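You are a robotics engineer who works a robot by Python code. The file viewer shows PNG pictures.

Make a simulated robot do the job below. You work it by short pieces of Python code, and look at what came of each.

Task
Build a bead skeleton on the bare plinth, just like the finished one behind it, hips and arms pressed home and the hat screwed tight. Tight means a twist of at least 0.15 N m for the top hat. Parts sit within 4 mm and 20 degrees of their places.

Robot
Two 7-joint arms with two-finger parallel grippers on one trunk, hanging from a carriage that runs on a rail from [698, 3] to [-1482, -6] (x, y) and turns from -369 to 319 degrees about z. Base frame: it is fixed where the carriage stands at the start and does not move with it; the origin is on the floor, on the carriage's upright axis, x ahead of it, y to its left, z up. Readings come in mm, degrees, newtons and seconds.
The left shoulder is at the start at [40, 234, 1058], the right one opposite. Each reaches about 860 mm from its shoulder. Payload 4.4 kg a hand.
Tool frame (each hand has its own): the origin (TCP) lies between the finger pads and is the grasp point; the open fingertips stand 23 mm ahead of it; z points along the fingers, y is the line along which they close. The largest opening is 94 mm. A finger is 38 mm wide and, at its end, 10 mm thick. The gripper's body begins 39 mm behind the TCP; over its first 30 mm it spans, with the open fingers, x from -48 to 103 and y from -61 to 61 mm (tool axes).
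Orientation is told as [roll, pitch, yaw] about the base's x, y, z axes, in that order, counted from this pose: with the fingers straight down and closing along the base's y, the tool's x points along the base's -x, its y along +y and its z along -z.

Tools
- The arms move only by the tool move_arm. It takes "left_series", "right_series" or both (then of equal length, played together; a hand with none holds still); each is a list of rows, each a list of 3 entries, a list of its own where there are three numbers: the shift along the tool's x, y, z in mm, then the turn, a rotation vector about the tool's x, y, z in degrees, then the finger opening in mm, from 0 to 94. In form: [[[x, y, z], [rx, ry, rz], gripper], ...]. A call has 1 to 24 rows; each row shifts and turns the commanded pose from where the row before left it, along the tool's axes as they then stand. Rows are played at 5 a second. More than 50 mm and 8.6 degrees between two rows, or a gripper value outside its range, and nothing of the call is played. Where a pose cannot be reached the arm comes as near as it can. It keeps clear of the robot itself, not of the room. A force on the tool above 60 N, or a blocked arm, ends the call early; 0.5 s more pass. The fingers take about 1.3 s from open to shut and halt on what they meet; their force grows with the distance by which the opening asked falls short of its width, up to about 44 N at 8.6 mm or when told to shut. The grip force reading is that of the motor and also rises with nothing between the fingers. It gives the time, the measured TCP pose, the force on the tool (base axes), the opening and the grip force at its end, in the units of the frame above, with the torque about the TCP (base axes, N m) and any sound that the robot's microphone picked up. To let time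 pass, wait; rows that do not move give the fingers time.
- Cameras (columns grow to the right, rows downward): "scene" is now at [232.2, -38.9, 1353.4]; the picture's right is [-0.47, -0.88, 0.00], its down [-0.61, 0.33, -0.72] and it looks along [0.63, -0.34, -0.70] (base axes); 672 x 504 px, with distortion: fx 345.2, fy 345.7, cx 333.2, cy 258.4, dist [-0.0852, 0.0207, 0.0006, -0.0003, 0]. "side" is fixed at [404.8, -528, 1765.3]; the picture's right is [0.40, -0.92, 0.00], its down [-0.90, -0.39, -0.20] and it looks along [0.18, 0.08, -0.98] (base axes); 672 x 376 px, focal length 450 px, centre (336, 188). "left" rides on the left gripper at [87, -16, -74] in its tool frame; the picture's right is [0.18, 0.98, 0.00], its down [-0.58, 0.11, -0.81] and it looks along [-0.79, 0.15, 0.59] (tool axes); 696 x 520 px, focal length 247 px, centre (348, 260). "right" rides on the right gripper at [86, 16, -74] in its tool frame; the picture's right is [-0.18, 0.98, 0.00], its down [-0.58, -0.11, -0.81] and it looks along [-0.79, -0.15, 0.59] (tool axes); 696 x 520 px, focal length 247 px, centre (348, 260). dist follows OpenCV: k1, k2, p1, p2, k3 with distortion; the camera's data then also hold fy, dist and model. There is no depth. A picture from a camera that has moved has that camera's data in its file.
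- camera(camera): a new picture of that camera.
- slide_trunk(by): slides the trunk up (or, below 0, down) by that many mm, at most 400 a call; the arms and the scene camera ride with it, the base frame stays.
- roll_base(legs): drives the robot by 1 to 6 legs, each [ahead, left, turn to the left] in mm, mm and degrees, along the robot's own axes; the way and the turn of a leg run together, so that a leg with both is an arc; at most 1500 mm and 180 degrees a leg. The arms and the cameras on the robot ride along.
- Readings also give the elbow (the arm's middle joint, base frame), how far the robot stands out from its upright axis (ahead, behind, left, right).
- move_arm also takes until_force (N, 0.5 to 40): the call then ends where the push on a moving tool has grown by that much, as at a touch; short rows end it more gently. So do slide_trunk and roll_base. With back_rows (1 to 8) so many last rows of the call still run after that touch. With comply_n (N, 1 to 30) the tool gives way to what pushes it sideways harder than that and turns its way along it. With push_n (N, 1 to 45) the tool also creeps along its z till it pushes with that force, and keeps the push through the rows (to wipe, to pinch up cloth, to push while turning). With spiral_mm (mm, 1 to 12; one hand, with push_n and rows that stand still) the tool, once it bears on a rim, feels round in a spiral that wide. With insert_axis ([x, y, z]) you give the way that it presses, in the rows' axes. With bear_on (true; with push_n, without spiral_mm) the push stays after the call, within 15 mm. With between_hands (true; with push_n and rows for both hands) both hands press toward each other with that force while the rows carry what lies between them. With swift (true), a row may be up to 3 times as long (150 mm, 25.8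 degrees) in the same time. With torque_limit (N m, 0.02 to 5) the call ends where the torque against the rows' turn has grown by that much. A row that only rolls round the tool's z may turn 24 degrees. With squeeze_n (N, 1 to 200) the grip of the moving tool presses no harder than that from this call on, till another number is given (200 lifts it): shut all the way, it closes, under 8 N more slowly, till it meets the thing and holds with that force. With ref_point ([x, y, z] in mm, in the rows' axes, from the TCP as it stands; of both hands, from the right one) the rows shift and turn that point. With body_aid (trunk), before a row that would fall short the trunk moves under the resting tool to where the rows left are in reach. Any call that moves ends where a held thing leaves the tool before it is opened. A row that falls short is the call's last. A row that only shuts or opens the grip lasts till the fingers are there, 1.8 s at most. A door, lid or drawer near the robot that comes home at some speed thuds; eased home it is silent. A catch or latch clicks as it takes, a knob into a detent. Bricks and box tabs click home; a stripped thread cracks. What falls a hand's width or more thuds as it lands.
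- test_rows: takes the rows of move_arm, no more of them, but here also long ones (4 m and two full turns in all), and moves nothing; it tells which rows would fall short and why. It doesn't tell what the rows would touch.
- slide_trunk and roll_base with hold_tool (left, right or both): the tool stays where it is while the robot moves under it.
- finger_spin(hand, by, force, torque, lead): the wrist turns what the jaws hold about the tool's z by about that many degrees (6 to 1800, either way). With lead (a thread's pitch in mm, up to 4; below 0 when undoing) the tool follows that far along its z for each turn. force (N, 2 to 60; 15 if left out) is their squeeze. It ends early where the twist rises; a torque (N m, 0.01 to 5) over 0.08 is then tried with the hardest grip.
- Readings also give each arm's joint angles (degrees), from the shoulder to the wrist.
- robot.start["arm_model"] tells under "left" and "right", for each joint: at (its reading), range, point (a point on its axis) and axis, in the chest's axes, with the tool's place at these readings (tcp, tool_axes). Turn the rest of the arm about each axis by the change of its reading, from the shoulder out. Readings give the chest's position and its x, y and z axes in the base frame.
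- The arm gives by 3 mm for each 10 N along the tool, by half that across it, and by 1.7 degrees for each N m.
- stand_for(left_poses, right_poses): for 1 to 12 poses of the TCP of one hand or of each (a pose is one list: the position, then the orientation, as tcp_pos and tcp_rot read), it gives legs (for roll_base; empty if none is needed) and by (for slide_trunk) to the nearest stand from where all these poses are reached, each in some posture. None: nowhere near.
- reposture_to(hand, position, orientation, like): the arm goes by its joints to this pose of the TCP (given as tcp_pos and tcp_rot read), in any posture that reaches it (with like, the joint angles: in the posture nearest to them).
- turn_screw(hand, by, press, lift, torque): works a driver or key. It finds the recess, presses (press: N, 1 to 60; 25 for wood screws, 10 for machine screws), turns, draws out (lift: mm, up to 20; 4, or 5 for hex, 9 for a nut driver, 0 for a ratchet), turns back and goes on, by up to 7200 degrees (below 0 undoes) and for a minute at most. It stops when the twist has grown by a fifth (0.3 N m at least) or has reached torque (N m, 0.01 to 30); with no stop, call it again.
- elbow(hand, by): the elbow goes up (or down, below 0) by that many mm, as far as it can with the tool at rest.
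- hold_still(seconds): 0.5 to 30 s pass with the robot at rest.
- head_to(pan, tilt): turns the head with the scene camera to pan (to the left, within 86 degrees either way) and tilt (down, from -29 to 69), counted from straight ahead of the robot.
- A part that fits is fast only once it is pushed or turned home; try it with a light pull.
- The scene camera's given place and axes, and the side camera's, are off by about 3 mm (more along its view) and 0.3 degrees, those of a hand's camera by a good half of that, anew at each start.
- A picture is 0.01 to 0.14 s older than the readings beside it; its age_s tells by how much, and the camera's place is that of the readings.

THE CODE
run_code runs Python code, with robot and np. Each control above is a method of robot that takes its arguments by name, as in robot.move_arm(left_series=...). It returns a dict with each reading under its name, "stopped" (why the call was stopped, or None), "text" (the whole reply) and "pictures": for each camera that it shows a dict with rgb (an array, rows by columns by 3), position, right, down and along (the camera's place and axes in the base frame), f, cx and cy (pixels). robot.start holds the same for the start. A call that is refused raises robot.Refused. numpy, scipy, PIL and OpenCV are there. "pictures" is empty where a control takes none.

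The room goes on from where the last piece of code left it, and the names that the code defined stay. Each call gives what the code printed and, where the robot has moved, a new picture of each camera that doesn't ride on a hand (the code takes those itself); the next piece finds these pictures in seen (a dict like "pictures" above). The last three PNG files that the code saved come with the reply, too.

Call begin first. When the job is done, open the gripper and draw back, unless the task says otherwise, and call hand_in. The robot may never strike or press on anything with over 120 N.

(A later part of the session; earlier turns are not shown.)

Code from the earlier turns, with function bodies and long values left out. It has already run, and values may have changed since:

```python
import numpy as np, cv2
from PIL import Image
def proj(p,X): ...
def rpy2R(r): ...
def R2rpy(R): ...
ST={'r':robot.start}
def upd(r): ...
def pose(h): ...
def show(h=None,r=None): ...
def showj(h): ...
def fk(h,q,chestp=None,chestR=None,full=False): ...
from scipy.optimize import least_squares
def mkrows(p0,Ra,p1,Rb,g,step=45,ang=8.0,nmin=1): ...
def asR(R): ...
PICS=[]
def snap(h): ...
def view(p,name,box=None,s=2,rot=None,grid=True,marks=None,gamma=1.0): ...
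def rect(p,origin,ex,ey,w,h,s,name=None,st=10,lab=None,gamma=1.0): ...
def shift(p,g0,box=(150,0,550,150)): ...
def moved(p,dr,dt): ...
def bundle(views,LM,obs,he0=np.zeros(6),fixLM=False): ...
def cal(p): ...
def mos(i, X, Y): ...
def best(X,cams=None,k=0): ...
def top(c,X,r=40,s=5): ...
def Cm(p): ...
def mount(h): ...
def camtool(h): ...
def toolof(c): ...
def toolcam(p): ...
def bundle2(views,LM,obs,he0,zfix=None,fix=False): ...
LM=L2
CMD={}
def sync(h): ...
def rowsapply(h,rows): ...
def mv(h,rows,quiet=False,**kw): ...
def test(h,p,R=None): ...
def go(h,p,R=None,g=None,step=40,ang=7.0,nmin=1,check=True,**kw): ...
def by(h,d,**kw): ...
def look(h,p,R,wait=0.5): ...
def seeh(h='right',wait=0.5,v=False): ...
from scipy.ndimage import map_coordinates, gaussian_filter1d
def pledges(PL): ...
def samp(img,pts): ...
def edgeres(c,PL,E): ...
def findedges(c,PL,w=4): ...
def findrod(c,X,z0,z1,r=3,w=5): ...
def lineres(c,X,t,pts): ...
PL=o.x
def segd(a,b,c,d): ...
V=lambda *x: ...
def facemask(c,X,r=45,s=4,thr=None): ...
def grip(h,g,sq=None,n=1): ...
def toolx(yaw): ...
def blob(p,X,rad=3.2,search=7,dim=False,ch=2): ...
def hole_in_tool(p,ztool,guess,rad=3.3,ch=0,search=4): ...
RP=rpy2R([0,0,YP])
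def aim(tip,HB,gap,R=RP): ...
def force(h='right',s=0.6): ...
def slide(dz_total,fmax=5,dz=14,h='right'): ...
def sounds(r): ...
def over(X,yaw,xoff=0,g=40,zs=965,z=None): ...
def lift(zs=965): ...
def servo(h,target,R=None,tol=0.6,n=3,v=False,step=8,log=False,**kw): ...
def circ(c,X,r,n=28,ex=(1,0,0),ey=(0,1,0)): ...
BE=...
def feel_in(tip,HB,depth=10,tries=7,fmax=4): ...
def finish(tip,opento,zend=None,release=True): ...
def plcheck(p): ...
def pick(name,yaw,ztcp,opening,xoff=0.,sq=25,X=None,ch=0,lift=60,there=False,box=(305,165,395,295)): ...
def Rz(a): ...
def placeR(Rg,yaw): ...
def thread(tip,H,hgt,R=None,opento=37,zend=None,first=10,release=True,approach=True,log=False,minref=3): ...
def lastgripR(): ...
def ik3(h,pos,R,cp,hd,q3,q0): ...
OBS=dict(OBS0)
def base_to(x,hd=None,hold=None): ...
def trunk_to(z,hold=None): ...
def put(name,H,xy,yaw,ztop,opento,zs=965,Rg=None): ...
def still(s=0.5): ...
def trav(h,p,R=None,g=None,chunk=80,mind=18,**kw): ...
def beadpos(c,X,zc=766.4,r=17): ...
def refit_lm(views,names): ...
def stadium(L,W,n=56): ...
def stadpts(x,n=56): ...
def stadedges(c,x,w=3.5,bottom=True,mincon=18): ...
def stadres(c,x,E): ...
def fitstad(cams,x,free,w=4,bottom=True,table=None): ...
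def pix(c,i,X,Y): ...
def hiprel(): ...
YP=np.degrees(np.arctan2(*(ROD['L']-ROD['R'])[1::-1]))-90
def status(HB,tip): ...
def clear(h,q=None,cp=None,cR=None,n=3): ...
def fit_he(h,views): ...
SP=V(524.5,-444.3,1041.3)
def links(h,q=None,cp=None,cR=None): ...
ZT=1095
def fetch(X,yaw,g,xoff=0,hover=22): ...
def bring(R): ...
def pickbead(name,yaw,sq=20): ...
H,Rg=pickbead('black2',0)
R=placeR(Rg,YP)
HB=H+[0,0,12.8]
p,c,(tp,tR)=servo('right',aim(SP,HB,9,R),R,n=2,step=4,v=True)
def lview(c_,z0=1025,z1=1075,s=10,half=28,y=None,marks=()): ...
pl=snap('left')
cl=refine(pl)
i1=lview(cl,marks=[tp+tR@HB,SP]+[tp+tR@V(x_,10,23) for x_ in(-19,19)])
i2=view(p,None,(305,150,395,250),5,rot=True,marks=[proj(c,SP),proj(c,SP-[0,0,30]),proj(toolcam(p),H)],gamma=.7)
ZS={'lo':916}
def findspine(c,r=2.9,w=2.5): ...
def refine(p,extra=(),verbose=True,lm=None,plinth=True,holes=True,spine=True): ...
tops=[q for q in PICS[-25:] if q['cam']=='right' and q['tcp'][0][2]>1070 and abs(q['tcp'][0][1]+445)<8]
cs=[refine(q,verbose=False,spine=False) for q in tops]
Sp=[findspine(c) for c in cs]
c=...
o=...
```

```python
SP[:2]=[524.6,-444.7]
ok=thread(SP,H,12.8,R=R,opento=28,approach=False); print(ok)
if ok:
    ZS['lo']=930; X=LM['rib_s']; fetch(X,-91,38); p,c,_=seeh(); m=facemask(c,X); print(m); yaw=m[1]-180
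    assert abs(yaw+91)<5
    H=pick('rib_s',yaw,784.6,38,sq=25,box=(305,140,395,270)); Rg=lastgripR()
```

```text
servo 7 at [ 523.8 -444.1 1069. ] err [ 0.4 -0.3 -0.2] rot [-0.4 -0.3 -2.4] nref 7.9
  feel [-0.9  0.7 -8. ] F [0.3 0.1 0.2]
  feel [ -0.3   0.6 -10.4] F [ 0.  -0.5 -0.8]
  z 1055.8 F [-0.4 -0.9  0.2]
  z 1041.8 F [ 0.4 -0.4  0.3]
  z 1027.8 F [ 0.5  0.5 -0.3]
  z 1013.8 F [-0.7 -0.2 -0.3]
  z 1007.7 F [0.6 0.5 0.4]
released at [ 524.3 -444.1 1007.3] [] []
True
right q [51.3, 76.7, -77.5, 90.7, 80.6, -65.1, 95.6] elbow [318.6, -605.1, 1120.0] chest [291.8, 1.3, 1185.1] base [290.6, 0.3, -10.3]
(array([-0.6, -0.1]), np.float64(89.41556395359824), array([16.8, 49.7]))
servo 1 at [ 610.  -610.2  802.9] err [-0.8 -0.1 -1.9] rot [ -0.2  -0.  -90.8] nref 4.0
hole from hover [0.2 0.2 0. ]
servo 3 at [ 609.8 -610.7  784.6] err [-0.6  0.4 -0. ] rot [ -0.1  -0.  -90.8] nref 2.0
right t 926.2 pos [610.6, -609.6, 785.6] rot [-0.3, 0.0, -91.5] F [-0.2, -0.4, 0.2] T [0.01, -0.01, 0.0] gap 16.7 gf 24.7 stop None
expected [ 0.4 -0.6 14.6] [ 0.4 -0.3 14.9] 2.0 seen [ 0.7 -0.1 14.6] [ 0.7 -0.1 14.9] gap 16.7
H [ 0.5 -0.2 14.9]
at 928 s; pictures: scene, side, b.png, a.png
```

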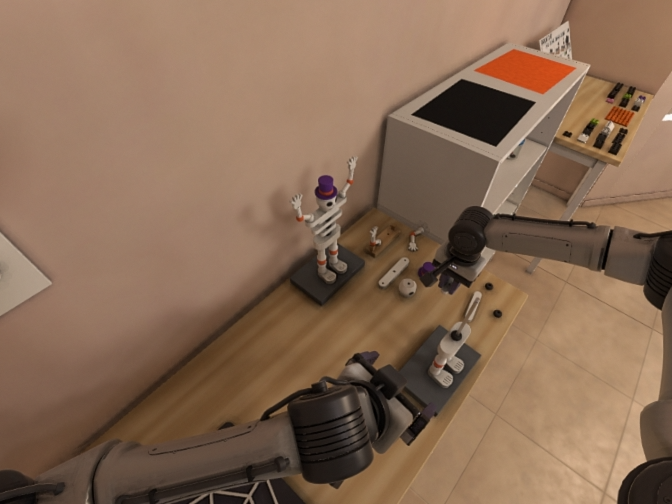

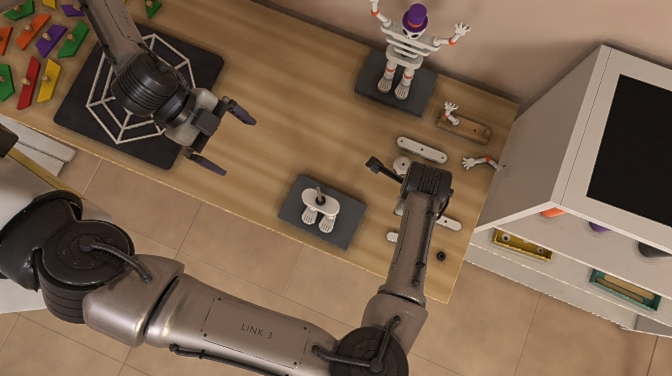

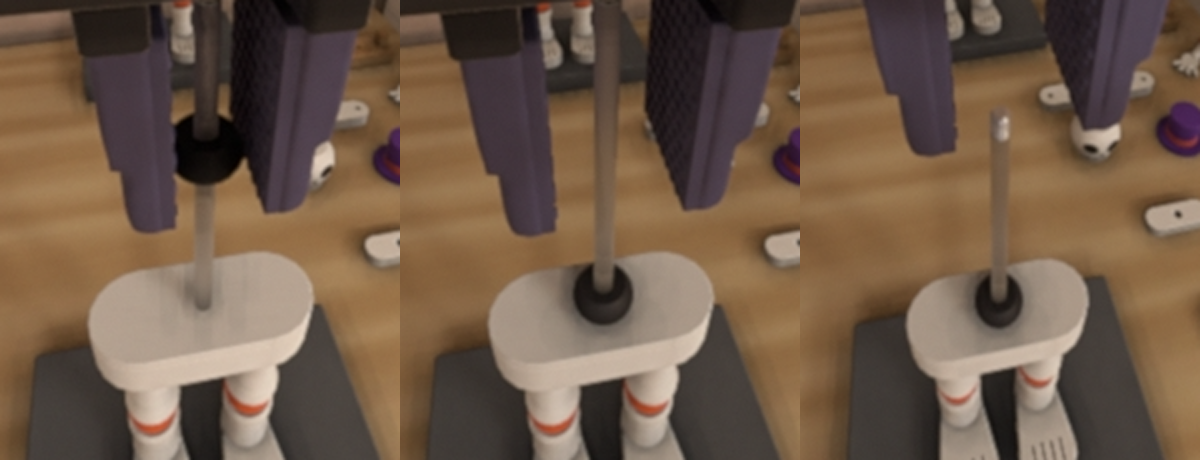

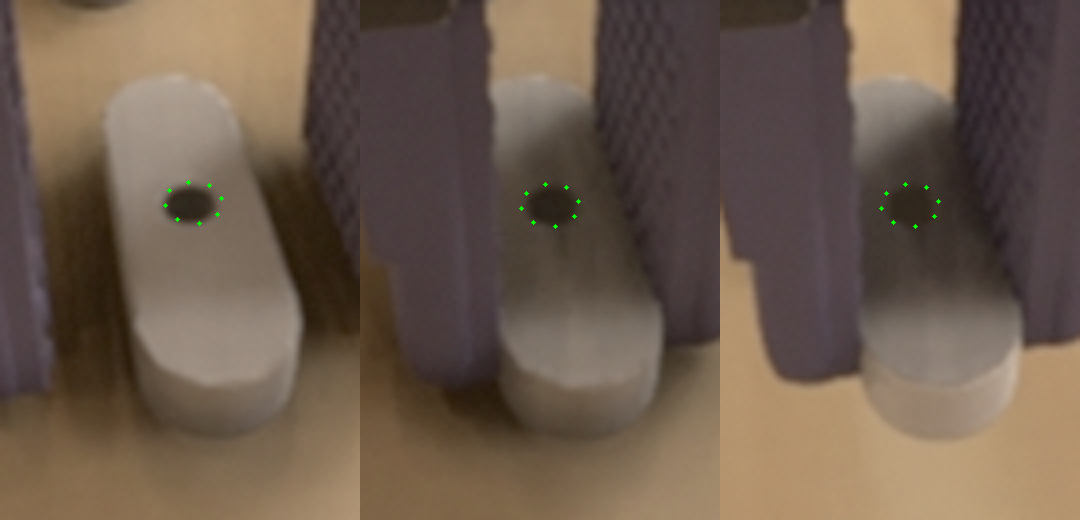

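```python
R=placeR(Rg,YP-90); bring(R); showj('right')
ok=thread(SP,H,10,R=R,opento=27); print(ok)
if ok:
    ZS['lo']=940; OBS['ribs']=(V(525.4,-428,933),V(523.8,-461,933),11)
    fetch(BE['black1'],0,36); H,Rg=pickbead('black1',0)
```

```text
right q [67.8, 90.4, -54.2, 131.8, 99.6, -100.4, 124.6] elbow [249.8, -611.8, 1193.5] chest [291.9, 1.3, 1185.0] base [290.7, 0.3, -10.3]
servo 1 at [ 525.  -446.3 1078.6] err [-0.3  1.  -2.4] rot [ -0.3   0.  -92.7] nref 9.3
servo 2 at [ 524.7 -444.8 1070.1] err [ 0.1 -0.4 -0.9] rot [ -0.3   0.  -92.6] nref 9.4
  feel [  0.5  -0.  -11. ] F [-0.3  0.8  0. ]
  z 1055.9 F [0.4 0.3 0.1]
  z 1041.9 F [ 0.3 -0.4  0. ]
  z 1027.9 F [ 0.3 -0.2  1.1]
  z 1013.9 F [ 0.3  0.1 -1.2]
  z 1007.9 F [-0.2  0.1 -0.7]
released at [ 524.8 -445.3 1007.3] [] []
True
right q [48.5, 93.3, -86.0, 97.3, 87.4, -52.5, -5.1] elbow [230.8, -606.8, 1178.0] chest [291.0, 2.0, 1182.4] base [290.6, 0.3, -10.3]
hover (array([ 482.9, -661.8,  766.4]), np.float64(18.999999999999932), np.float64(17.599999999999937)) [ 483.8 -661.8  772.8] 1.9
at [ 482.5 -661.7  784. ] bead (array([ 483. , -661.4,  766.4]), np.float64(20.399999999999928), np.float64(17.599999999999937)) 1.5
H [-0.4 -0.2 11.1] dz -0.0 1.4 gap 17.6
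at 981 s; pictures: scene, side, b.png, a.png
```

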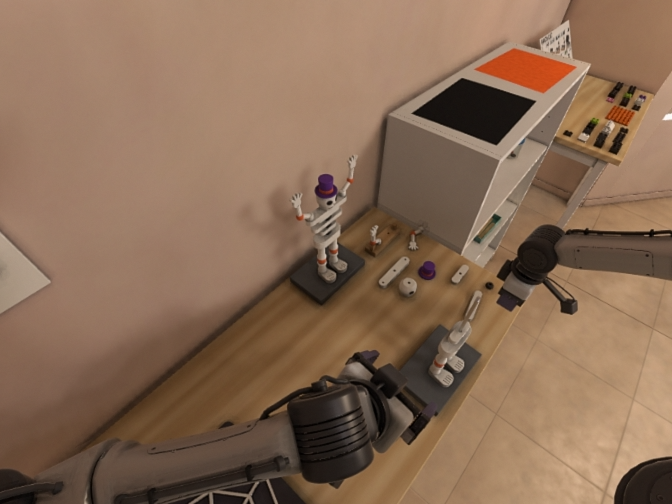

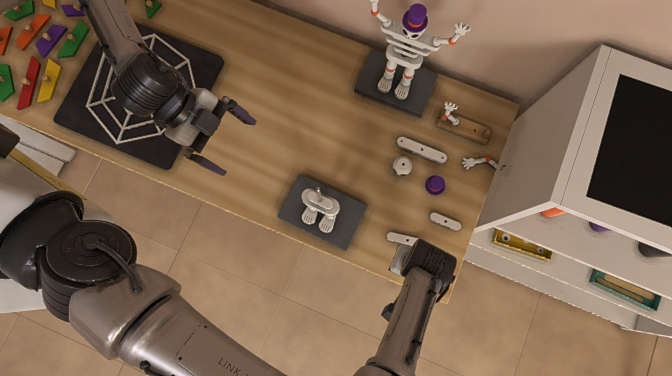

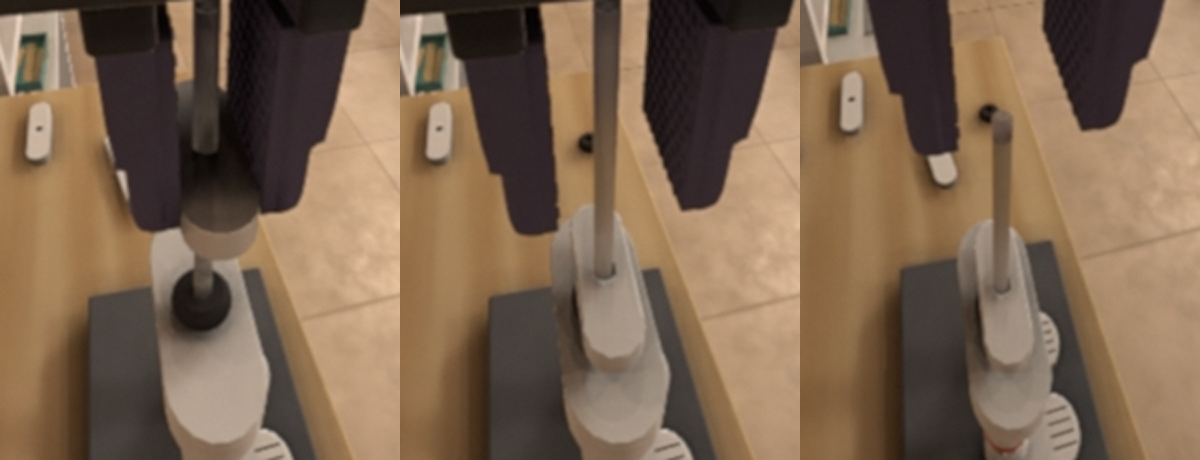

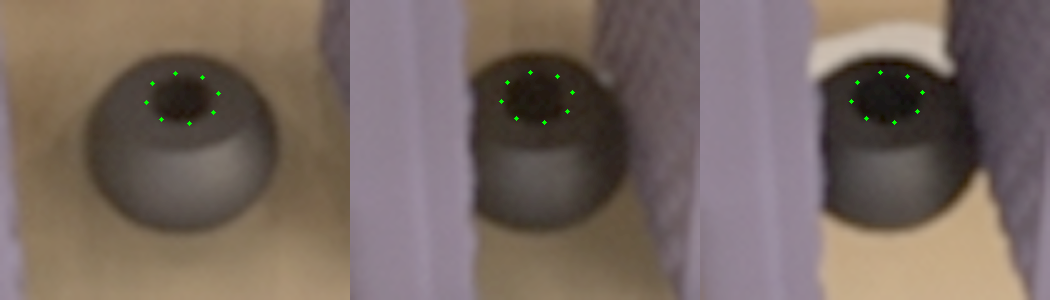

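```python
R=placeR(Rg,YP); bring(R)
ok=thread(SP,H,12.8,R=R,opento=28); print(ok)
if ok:
    ZS['lo']=953; X=LM['rib_l']; fetch(X,-81,38); p,c,_=seeh(); m=facemask(c,X,r=55); print(m); yaw=m[1]-180
    assert abs(yaw+81)<5
    H=pick('rib_l',yaw,784.6,38,sq=25,box=(305,140,395,270)); Rg=lastgripR()
```

```text
servo 1 at [ 524.4 -445.9 1075.8] err [-0.3  1.5 -0.6] rot [-0.  -0.1 -2.8] nref 7.1
servo 4 at [ 524.  -444.2 1068.6] err [ 0.1 -0.2 -0.3] rot [ 0.  -0.1 -2.8] nref 7.0
  feel [-0.3 -0.1 -9.7] F [0.5 0.5 0.6]
  z 1055.5 F [0.2 0.2 0.9]
  z 1041.5 F [ 0.5  0.1 -0.4]
  z 1027.5 F [0.4 0.6 0.1]
  z 1013.5 F [ 0.1 -1.  -0.5]
  z 1007.3 F [-0.3  0.   0.2]
released at [ 523.  -444.  1006.5] [] []
True
right q [38.4, 85.4, -69.5, 94.6, 83.3, -59.7, 81.0] elbow [268.0, -609.0, 1142.3] chest [291.5, 0.9, 1184.0] base [290.6, 0.3, -10.3]
(array([-0.2, -0.1]), np.float64(99.9775976826346), array([17.7, 89.8]))
servo 1 at [ 539.7 -642.2  803.5] err [ 0.9  0.2 -2.5] rot [  0.2  -0.1 -80.2] nref 0.0
hole from hover [ 0.1 -0.4  0. ]
servo 3 at [ 539.3 -644.1  784.6] err [ 1.3  2.  -0. ] rot [  0.1  -0.1 -80.3] nref 0.0
right t 1031.5 pos [540.8, -642.5, 784.2] rot [0.2, -0.3, -80.3] F [-0.4, -0.2, 0.1] T [-0.01, 0.0, -0.02] gap 16.8 gf 25.7 stop None
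expected [ 1.8  1.6 14.6] [ 1.8  1.5 14.6] 0 seen [ 0.7  1.2 14.6] [ 0.6  0.3 14.6] gap 16.8
H [ 1.8 -0.2 14.6]
at 1034 s; pictures: scene, side, b.png, a.png
```

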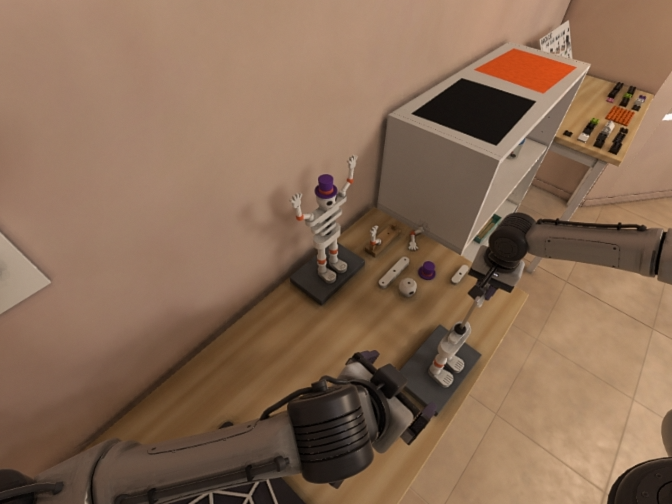

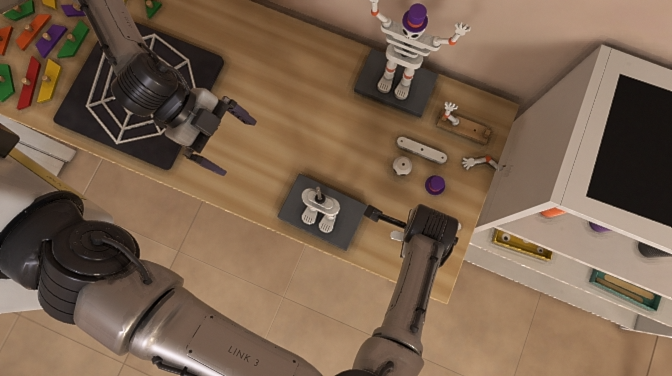

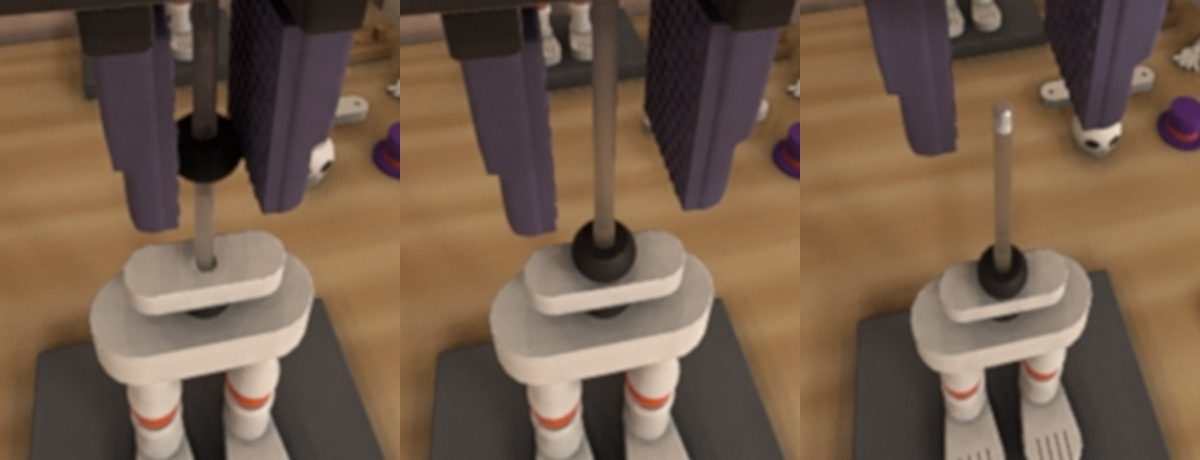

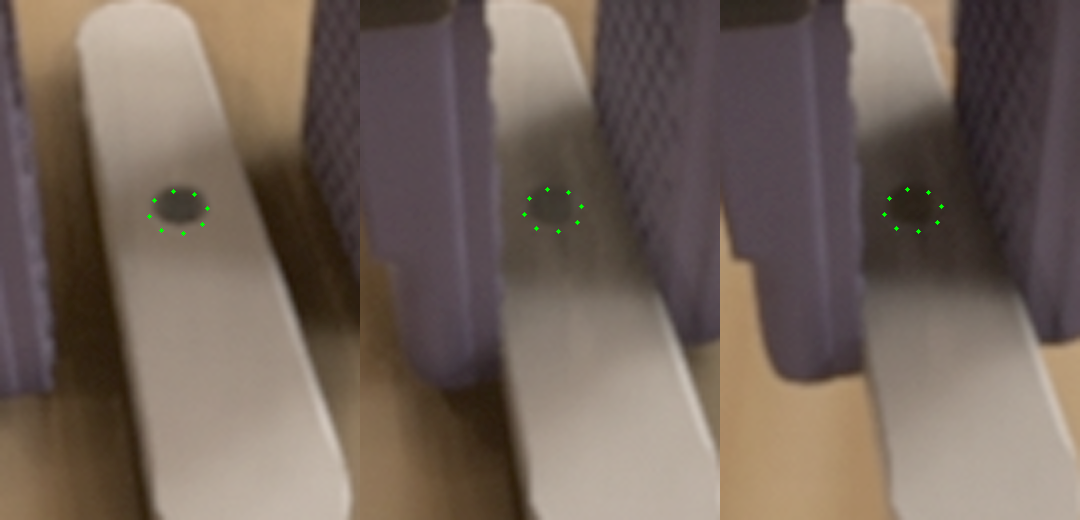

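```python
H=V(0.7,-0.1,14.6); R=placeR(Rg,YP-90); bring(R)
ok=thread(SP,H,10,R=R,opento=27); print(ok)
if ok:
    ZS['lo']=963; OBS['ribs']=(V(526.3,-407,956),V(522.9,-482,956),11)
    fetch(BE['black3'],0,36); H,Rg=pickbead('black3',0)
```

```text
servo 1 at [ 524.  -443.6 1079.5] err [ 0.6 -1.7 -3.6] rot [  0.4  -0.2 -92.7] nref 8.3
servo 3 at [ 524.3 -445.7 1068.6] err [0.3 0.4 0.3] rot [  0.4  -0.1 -92.7] nref 8.3
  feel [ 1.1 -0.3 -9.9] F [-0.2 -0.1 -0.1]
  z 1057.3 F [ 0.2 -0.1 -0.6]
  z 1043.3 F [ 0.4 -0.4 -0.5]
  z 1029.3 F [-0.5  0.  -0.5]
  z 1015.3 F [-0.4  0.  -0.3]
  z 1008.5 F [0.1 0.3 0. ]
released at [ 525.6 -445.6 1007.8] [] []
True
right q [33.6, 83.5, -61.4, 78.1, 90.1, -62.0, -17.1] elbow [273.7, -609.2, 1132.1] chest [291.9, 1.9, 1181.6] base [290.6, 0.3, -10.3]
hover (array([ 537.7, -721.9,  766.4]), np.float64(19.199999999999932), np.float64(17.799999999999937)) [ 537.  -722.3  772.8] 1.0
at [ 538.5 -722.8  785.3] bead (array([ 538.2, -723.3,  766.4]), np.float64(20.999999999999925), np.float64(18.199999999999935)) 0
H [ 0.3 -0.2 12.3] dz -0.2 1.0 gap 18.0
at 1086 s; pictures: scene, side, b.png, a.png
```

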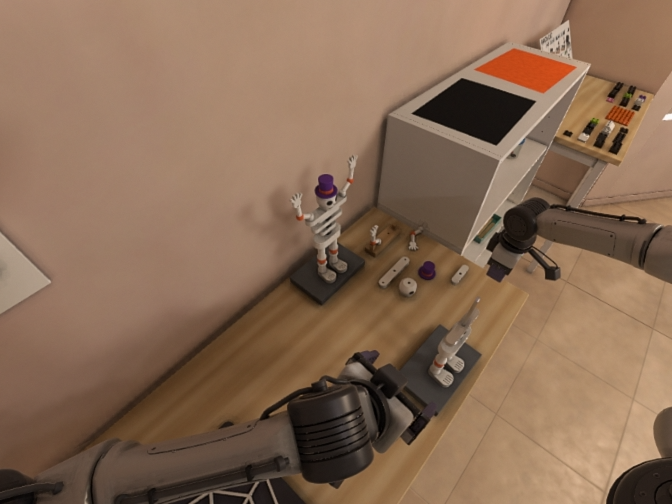

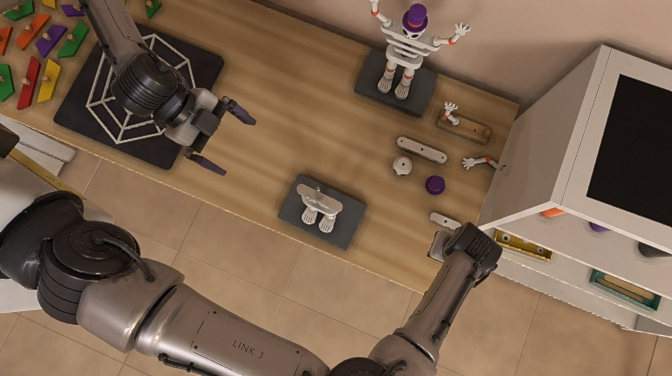

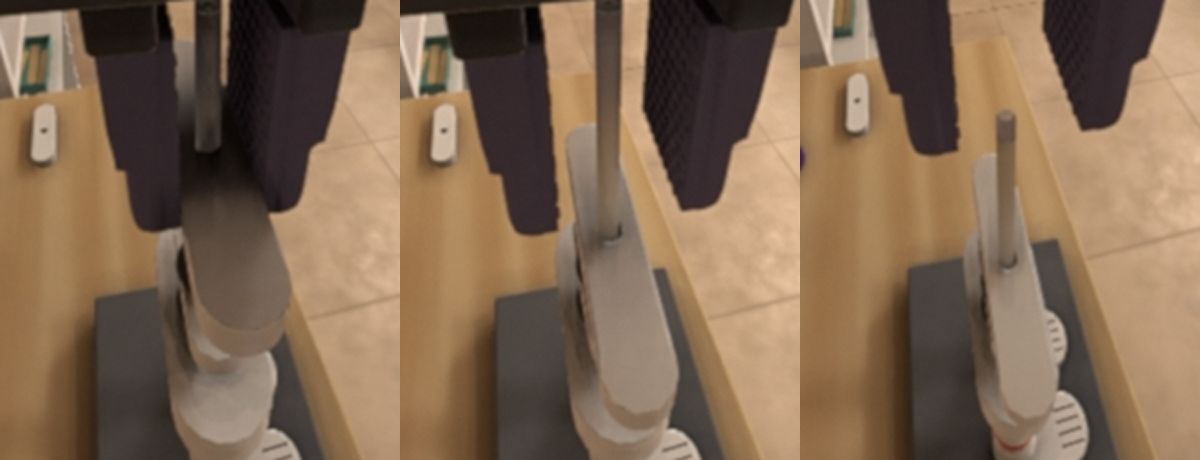

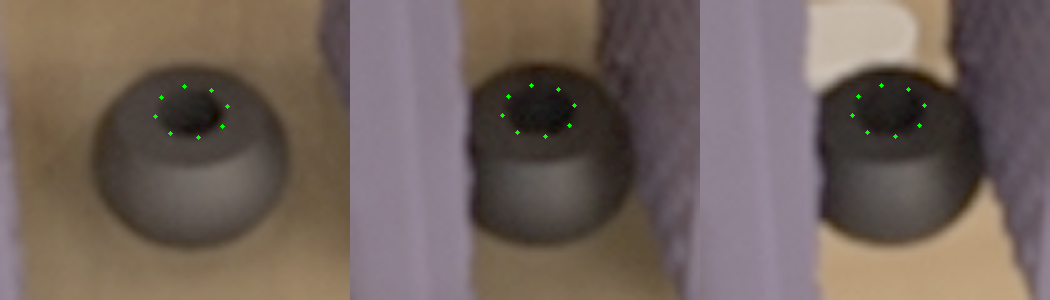

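```python
R=placeR(Rg,YP); bring(R)
ok=thread(SP,H,12.8,R=R,opento=28); print(ok)
if ok:
    ZS['lo']=976; by('right',[0,0,ZT-CMD['right'][0][2]]); trav('right',[560,-610,ZT],[0,0,-40]); base_to(312); trunk_to(1165)
    X=LM['rib_m']; fetch(X,-90,38); p,c,_=seeh(); m=facemask(c,X,r=55); print(m); yaw=m[1]-180
    assert abs(yaw+90)<5
    H=pick('rib_m',yaw,784.6,38,sq=25,box=(305,140,395,270)); Rg=lastgripR()
```

```text
servo 1 at [ 525.5 -443.5 1078.7] err [-0.6 -1.  -2.3] rot [ 0.1 -0.2 -2.7] nref 6.1
servo 1 at [ 525.1 -444.5 1070.4] err [-0.2 -0.1 -1. ] rot [ 0.2 -0.2 -2.7] nref 5.9
  feel [-0.2 -1.4 -0.9] F [-1.4  0.8 -0.7]
  feel [ 0.5 -0.9 -9.8] F [-0.1 -0.4 -0.2]
  z 1056.6 F [-0.7 -0.6  0.2]
  stop [-1.2, 1.0, 0.0]
  z 1055.7 F [-0.3  0.4 -0.8]
  z 1041.7 F [-0.2  0.8 -0.2]
  z 1027.7 F [-0.2 -0.7 -0.2]
  z 1013.7 F [ 1.5 -1.2  0.3]
  z 1007.4 F [-0.6 -0.1  0.4]
released at [ 524.6 -444.8 1007.2] [] []
True
base [313.3, -1.7, -10.3] None 
chest [314.5, 1.4, 1166.1] None
least clearance (29, 'wrist', 'cab1')
right q [27.9, 75.7, -43.2, 76.8, 80.5, -73.2, 76.2] elbow [319.0, -602.9, 1079.1] chest [314.5, 1.3, 1166.1] base [313.4, -1.7, -10.3]
(array([-0.5, -0.6]), np.float64(90.38892979567713), array([17.1, 69.5]))
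servo 1 at [ 613.7 -706.7  803.1] err [-1.2  1.3 -2.1] rot [  0.   -0.1 -89.7] nref 0.0
hole from hover [ 0.4 -0.5  0. ]
servo 2 at [ 612.3 -705.3  785.3] err [ 0.2 -0.1 -0.7] rot [  0.1  -0.1 -89.7] nref 0.0
right t 1142.3 pos [611.6, -704.1, 786.9] rot [-0.1, -0.1, -89.8] F [-0.6, 0.0, 0.6] T [-0.02, 0.01, 0.02] gap 16.4 gf 25.8 stop None
expected [-0.1  0.2 15.3] [-0.1  0.2 15.3] 0 seen [ 0.3  0.4 15.3] [ 0.1 -0.3 15.3] gap 16.4
H [ 0.  -0.3 15.3]
at 1144 s; pictures: scene, side, b.png, a.png
```

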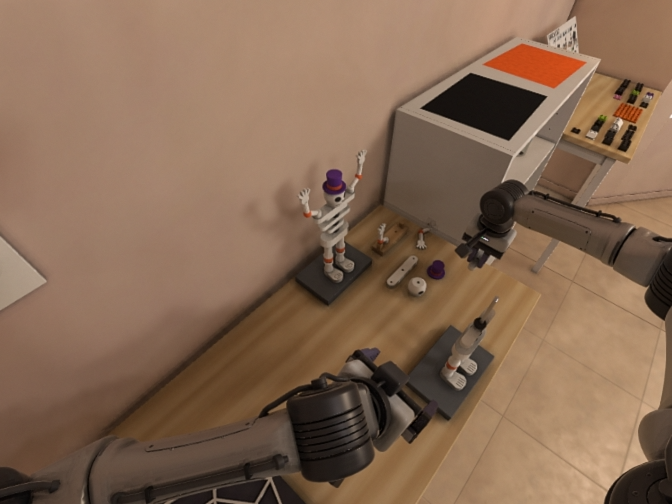

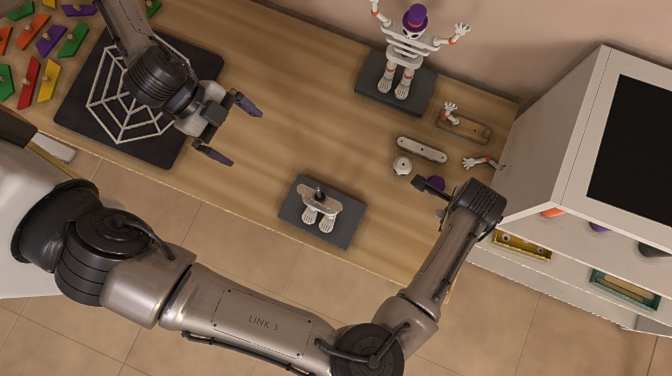

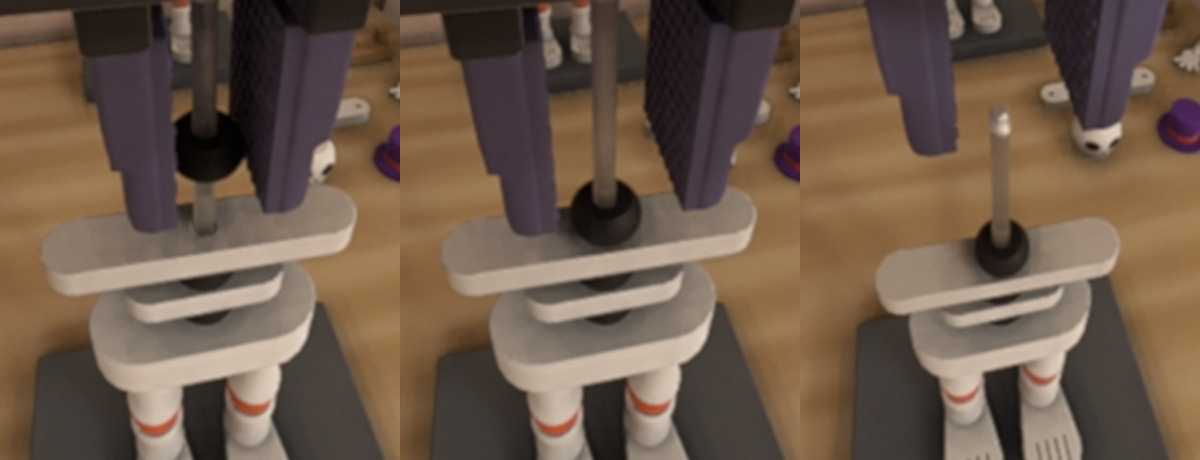

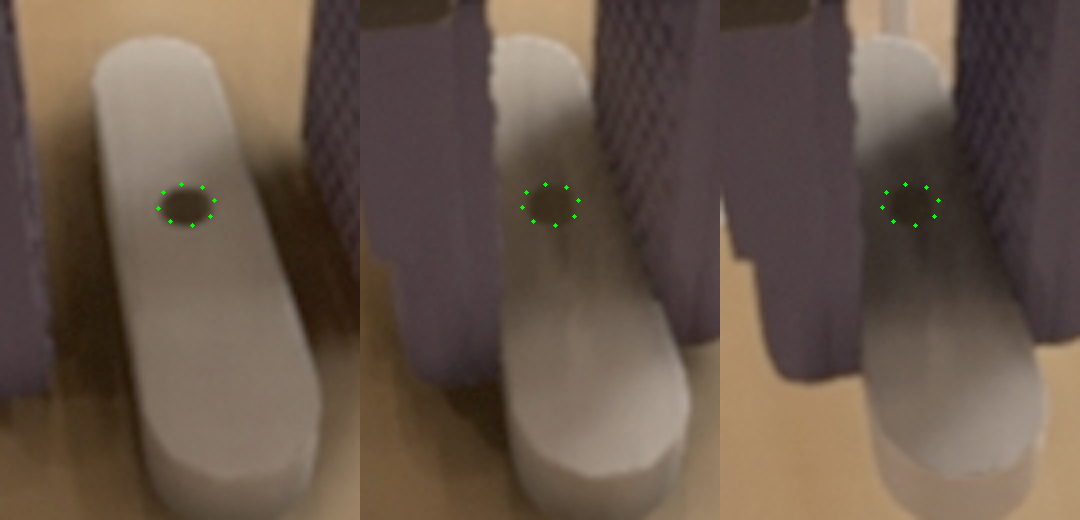

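```python
R=placeR(Rg,YP-90); bring(R); showj('right')
ok=thread(SP,H,10,R=R,opento=27); print(ok)
if ok:
    ZS['lo']=986; OBS['ribs2']=(V(525.8,-418,979),V(523.4,-471,979),11)
    by('right',[0,0,ZT-CMD['right'][0][2]]); trav('right',[600,-600,1060]); upd(robot.elbow(hand='right',by=50)); showj('right')
    X=LM['shoulder']; LM.pop('shL'); LM.pop('shR')
    trav('right',[X[0]-20,X[1],940],[0,0,-90],g=40); trav('right',[X[0],X[1],815]); showj('right')
    p,c,_=seeh(); m=facemask(c,X,r=70); print(m); yaw=m[1]-180
    assert abs(yaw+90)<5
    H=pick('shoulder',yaw,784.8,40,sq=30,box=(305,140,395,270)); Rg=lastgripR()
```

```text
least clearance (32, 'wrist', 'cab1')
right q [46.7, 98.2, -31.0, 133.7, 105.0, -97.7, 121.4] elbow [234.4, -604.0, 1205.5] chest [313.4, 2.8, 1160.4] base [313.4, -1.7, -10.3]
servo 1 at [ 525.  -443.5 1078.2] err [-0.1 -1.3 -1.6] rot [  0.1  -0.4 -92.3] nref 8.3
servo 2 at [ 524.5 -444.8 1069.8] err [ 0.3  0.1 -0.2] rot [ -0.2   0.  -92.8] nref 8.2
  feel [ 1.  -0.1 -9.2] F [-0.2 -0.5 -0.7]
  z 1055.9 F [-0.1 -1.  -0.1]
  stop [-0.1, -0.2, 0.9]
  z 1057.7 F [ 0.3 -0.4  1.1]
  stop [-0.7, 0.1, 0.3]
  z 1057.7 F [-0.2  0.5  0.4]
  stop [0.5, -0.4, -0.5]
False
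at 1166 s; pictures: scene, side
```

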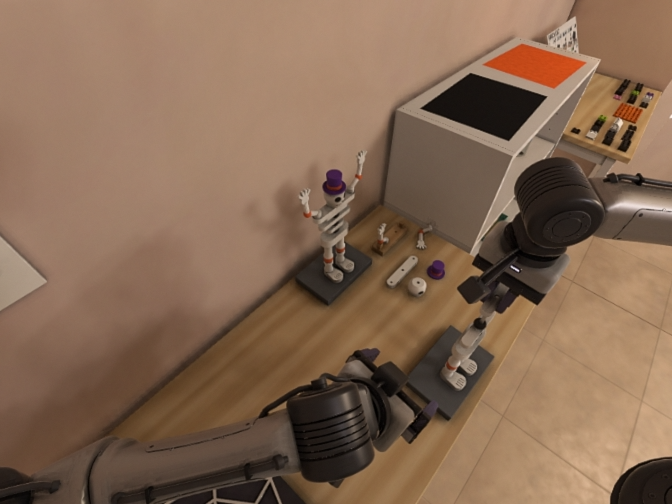

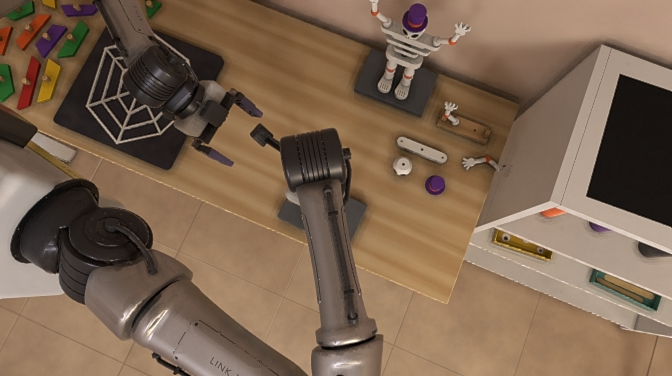

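```python
print(ST['r']['stopped']); show('right'); showj('right')
HB=H+[0,0,10]; p,c,e,F=status(HB,SP); print(R2rpy(toolof(c)[1]))
pl=snap('left'); cl=refine(pl,verbose=False,spine=False)
i1=lview(cl,z0=1000,z1=1050)
i2=view(p,None,(305,150,395,250),5,rot=True,marks=[proj(c,SP),proj(c,SP-[0,0,30]),proj(toolcam(p),H)],gamma=.6)
Image.fromarray(np.hstack([i1[:500],i2[:500]])).save('a.png')
```

```text
stopped in row 3 (right hand): the force on the tool changed by as much as was asked; the commanded pose now lies on the row's line, as far along as the tool got
right t 1166.3 pos [527.1, -443.3, 1057.7] rot [0.0, 0.2, -92.9] F [0.5, -0.4, -0.5] T [-0.03, 0.04, 0.0] gap 16.4 gf 26.3 stop stopped in row 3 (right hand): the force on the tool changed by as much as was asked; the commanded pose now lies on the row's line, as far along as the tool got
right q [43.3, 97.7, -34.1, 139.3, 101.0, -91.7, 127.2] elbow [238.7, -601.7, 1203.9] chest [313.4, 2.8, 1160.6] base [313.4, -1.7, -10.3]
  e [ 1.  -0.3 -9.2] F [ 0.6 -1.1  0.9] T [0.02, -0.01, 0.02]
[  0.    0.2 -92.8]
at 1167 s; pictures: scene, side, a.png
```

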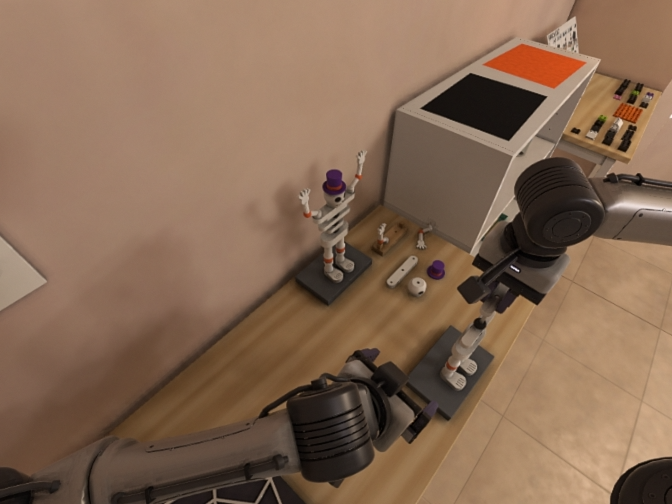

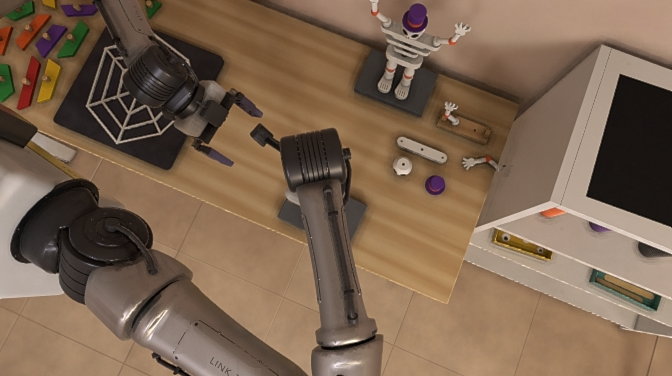

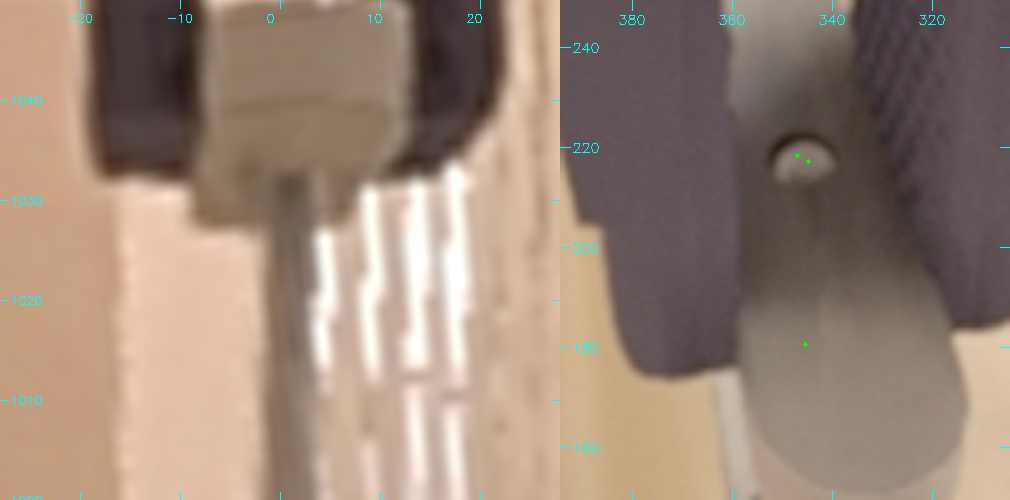

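```python
by('right',[-.9,.2,1.5],nmin=2); p,c,e,F=status(HB,SP)
for k in range(3):
    if np.abs(e[:2]).max()<.55: break
    by('right',[-e[0]*.6,-e[1]*.6,0],nmin=2); p,c,e,F=status(HB,SP)
r=by('right',[0,0,-9],step=.8,until_force=4,quiet=True); print(r['stopped']); p,c,e,F=status(HB,SP)
if e[2]<-13: print(finish(SP,27))
```

```text
e [-1.1  0.1 -8.4] F [ 0.6 -0.2  0.9] T [0.01, -0.02, 0.03]
  e [ 0.9  0.1 -8.4] F [ 0.9  0.2 -1.1] T [0.0, 0.0, -0.04]
  e [ 1.3 -0.2 -9. ] F [0.  0.3 0.2] T [0.02, -0.01, -0.01]
  e [-0.2 -0.1 -8.1] F [-0.2  1.4 -0.1] T [0.0, -0.02, -0.01]
stopped in row 5 (right hand): the force on the tool changed by as much as was asked; the commanded pose now lies on the row's line, as far along as the tool got
  e [-1.3  0.5 -9.2] F [-0.9  0.4  0. ] T [0.0, 0.01, 0.0]
at 1174 s; pictures: scene, side
```

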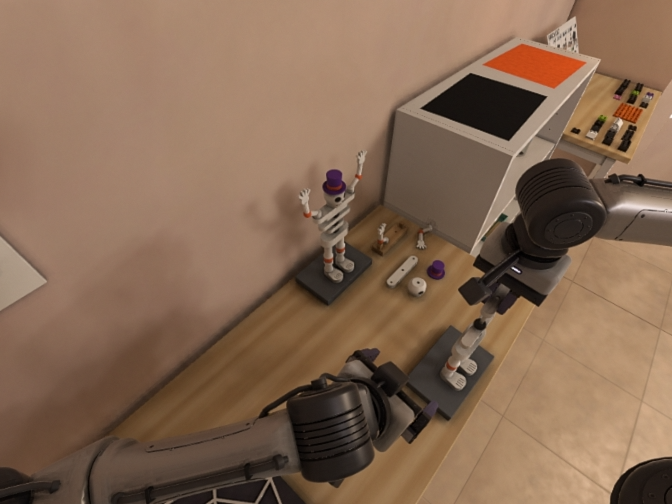

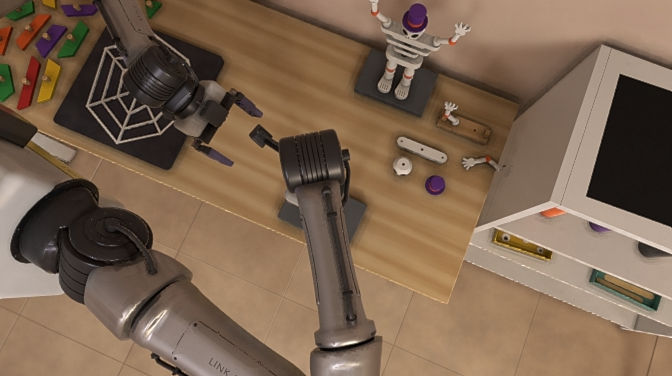

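```python
def pass_step(tip,HB,goal=-13,n=12):
    p,c,e,F=status(HB,tip)
    for k in range(n):
        if e[2]<goal: return True
        dz=-1.0 if F[2]<2.5 else (0 if F[2]<6 else .7)
        lat=np.clip(-e[:2]*.45,-.5,.5)
        by('right',[lat[0],lat[1],dz],nmin=2); p,c,e,F=status(HB,tip)
        if np.hypot(*F[:2])>5: return False
    return e[2]<goal
ok=pass_step(SP,HB); print(ok)
if ok: print(finish(SP,27))
```

```text
e [-1.3  0.6 -9.2] F [-0.3  0.2 -0.6] T [0.0, 0.0, 0.01]
NOTE:  ['heard: snap']
  e [-1.3 -0.3 -9.8] F [1.4 1.2 4.9] T [0.04, -0.03, -0.02]
  e [  0.3  -0.4 -10.5] F [ 0.6 -0.6 -0.3] T [0.0, -0.01, -0.01]
  e [ -0.1  -0.3 -11.4] F [ 0.6 -2.7  1.2] T [-0.04, 0.01, 0.03]
NOTE:  ['heard: pop']
  e [ -0.1   0.9 -12.7] F [-0.9 -0.1 -0.4] T [0.01, -0.01, -0.01]
  e [ -0.2  -0.4 -12.9] F [ 0.9 -0.6 -0.7] T [0.02, -0.02, 0.01]
  e [ -1.1  -0.1 -14.4] F [ 0.4  0.1 -0.6] T [0.03, 0.0, -0.01]
True
  z 1052.7 F [ 0.2 -0.3  0.5]
  z 1038.7 F [-0.6 -0.3  0. ]
  z 1024.7 F [-0.7 -0.7  0.8]
  z 1010.7 F [-0.1 -0.5  0.1]
  z 1007.9 F [ 0.6 -0.7  0.2]
released at [ 524.4 -444.7 1007.6] [] []
True
at 1199 s; pictures: scene, side, b.png
```

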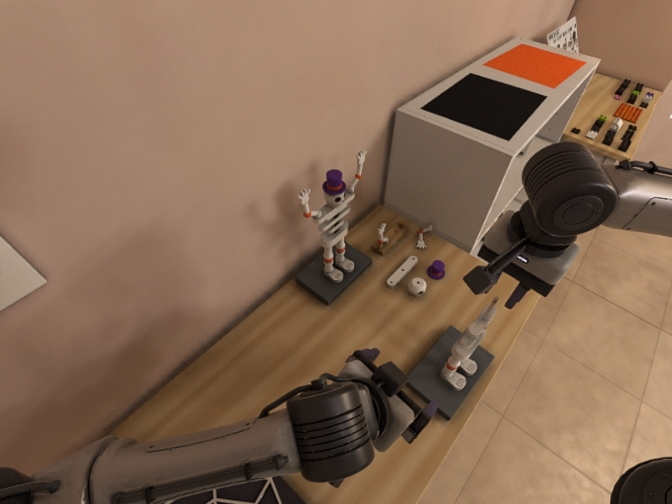

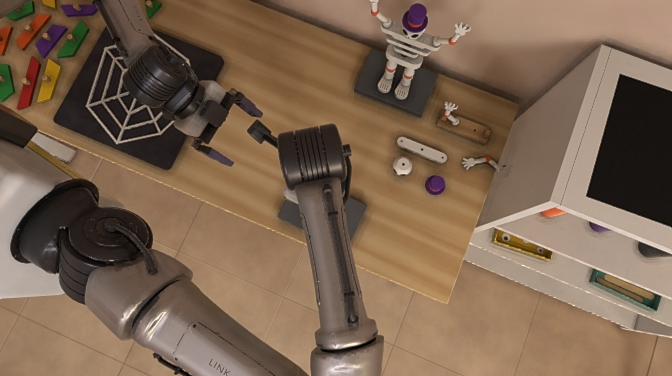

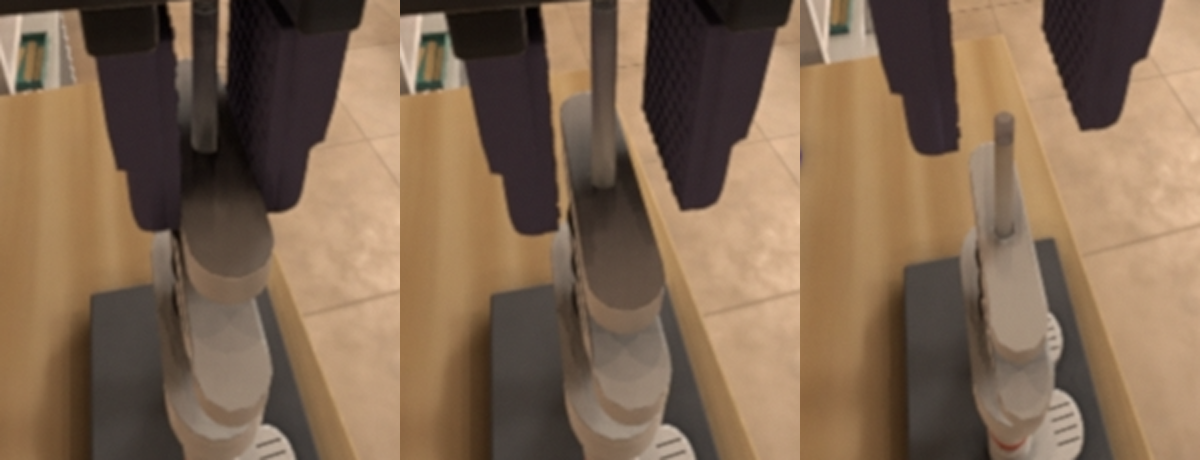

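```python
SND=[]
def upd(r):
    if 'right_tcp_pos' in r: ST['r']=r
    for l in r.get('text','').split('\n'):
        if l.startswith('heard'): SND.append((r.get('time'),l)); print('   >>> SOUND at',r.get('time'),l)
    return r
ZS['lo']=986; OBS['ribs2']=(V(525.8,-418,979),V(523.4,-471,979),11)
by('right',[0,0,ZT-CMD['right'][0][2]]); trav('right',[525,-445,1090],[0,0,YP]); trunk_to(1200,hold='right'); upd(robot.elbow(hand='right',by=20)); showj('right')
grip('right',0,sq=200); still(); show('right')
pl0=snap('left'); cl0=refine(pl0,verbose=False,spine=False)
servo('right',SP+[0,0,23+4],RP,n=4,step=4)
r=by('right',[0,0,-8],step=.6,until_force=3); p,c,e,F=status(V(0,0,23),SP)
for k in range(4):
    by('right',[0,0,-1.5],step=.5); p,c,e,F=status(V(0,0,23),SP)
    if F[2]>16 or np.hypot(*F[:2])>2.5: break
pl1=snap('left'); cl1=refine(pl1,verbose=False,spine=False)
by('right',[0,0,20],step=3); still()
Image.fromarray(np.hstack([lview(c_,z0=880,z1=1050,s=5,half=30) for c_ in(cl0,cl1)])).save('a.png')
```

```text
chest [313.0, 1.9, 1200.0] None
right q [34.7, 100.1, -28.8, 139.6, 100.4, -87.9, 36.5] elbow [237.7, -600.7, 1260.0] chest [313.2, 1.7, 1201.3] base [313.4, -1.7, -10.3]
right t 1207.6 pos [525.3, -445.2, 1089.0] rot [0.1, 0.3, -2.7] F [0.1, -0.1, 0.1] T [0.02, 0.05, 0.0] gap 0.4 gf 34.6 stop None
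servo 3 at [ 524.7 -444.9 1068.6] err [-0.1  0.2 -0.3] rot [ 0.2  0.2 -2.6] nref 7.1
   >>> SOUND at 1214.8 heard: snap
STOPPED: stopped in row 11 (right hand): the force on the tool changed by as much as was asked; the commanded pose now lies on the row's line, as far along as the tool got ['heard: snap']
  e [-0.4 -0.1  0.4] F [-0.1  0.2 -0.2] T [0.0, -0.04, 0.0]
  e [-0.3 -0.1  0.3] F [-0.3  1.   3.1] T [0.02, -0.02, -0.04]
  e [-0.3 -0.1  0.3] F [-0.9  0.6  5.6] T [0.01, 0.02, 0.01]
  e [-0.3 -0.1  0.3] F [-1.9  2.1 10.8] T [0.06, 0.01, 0.01]
at 1221 s; pictures: scene, side, a.png
```

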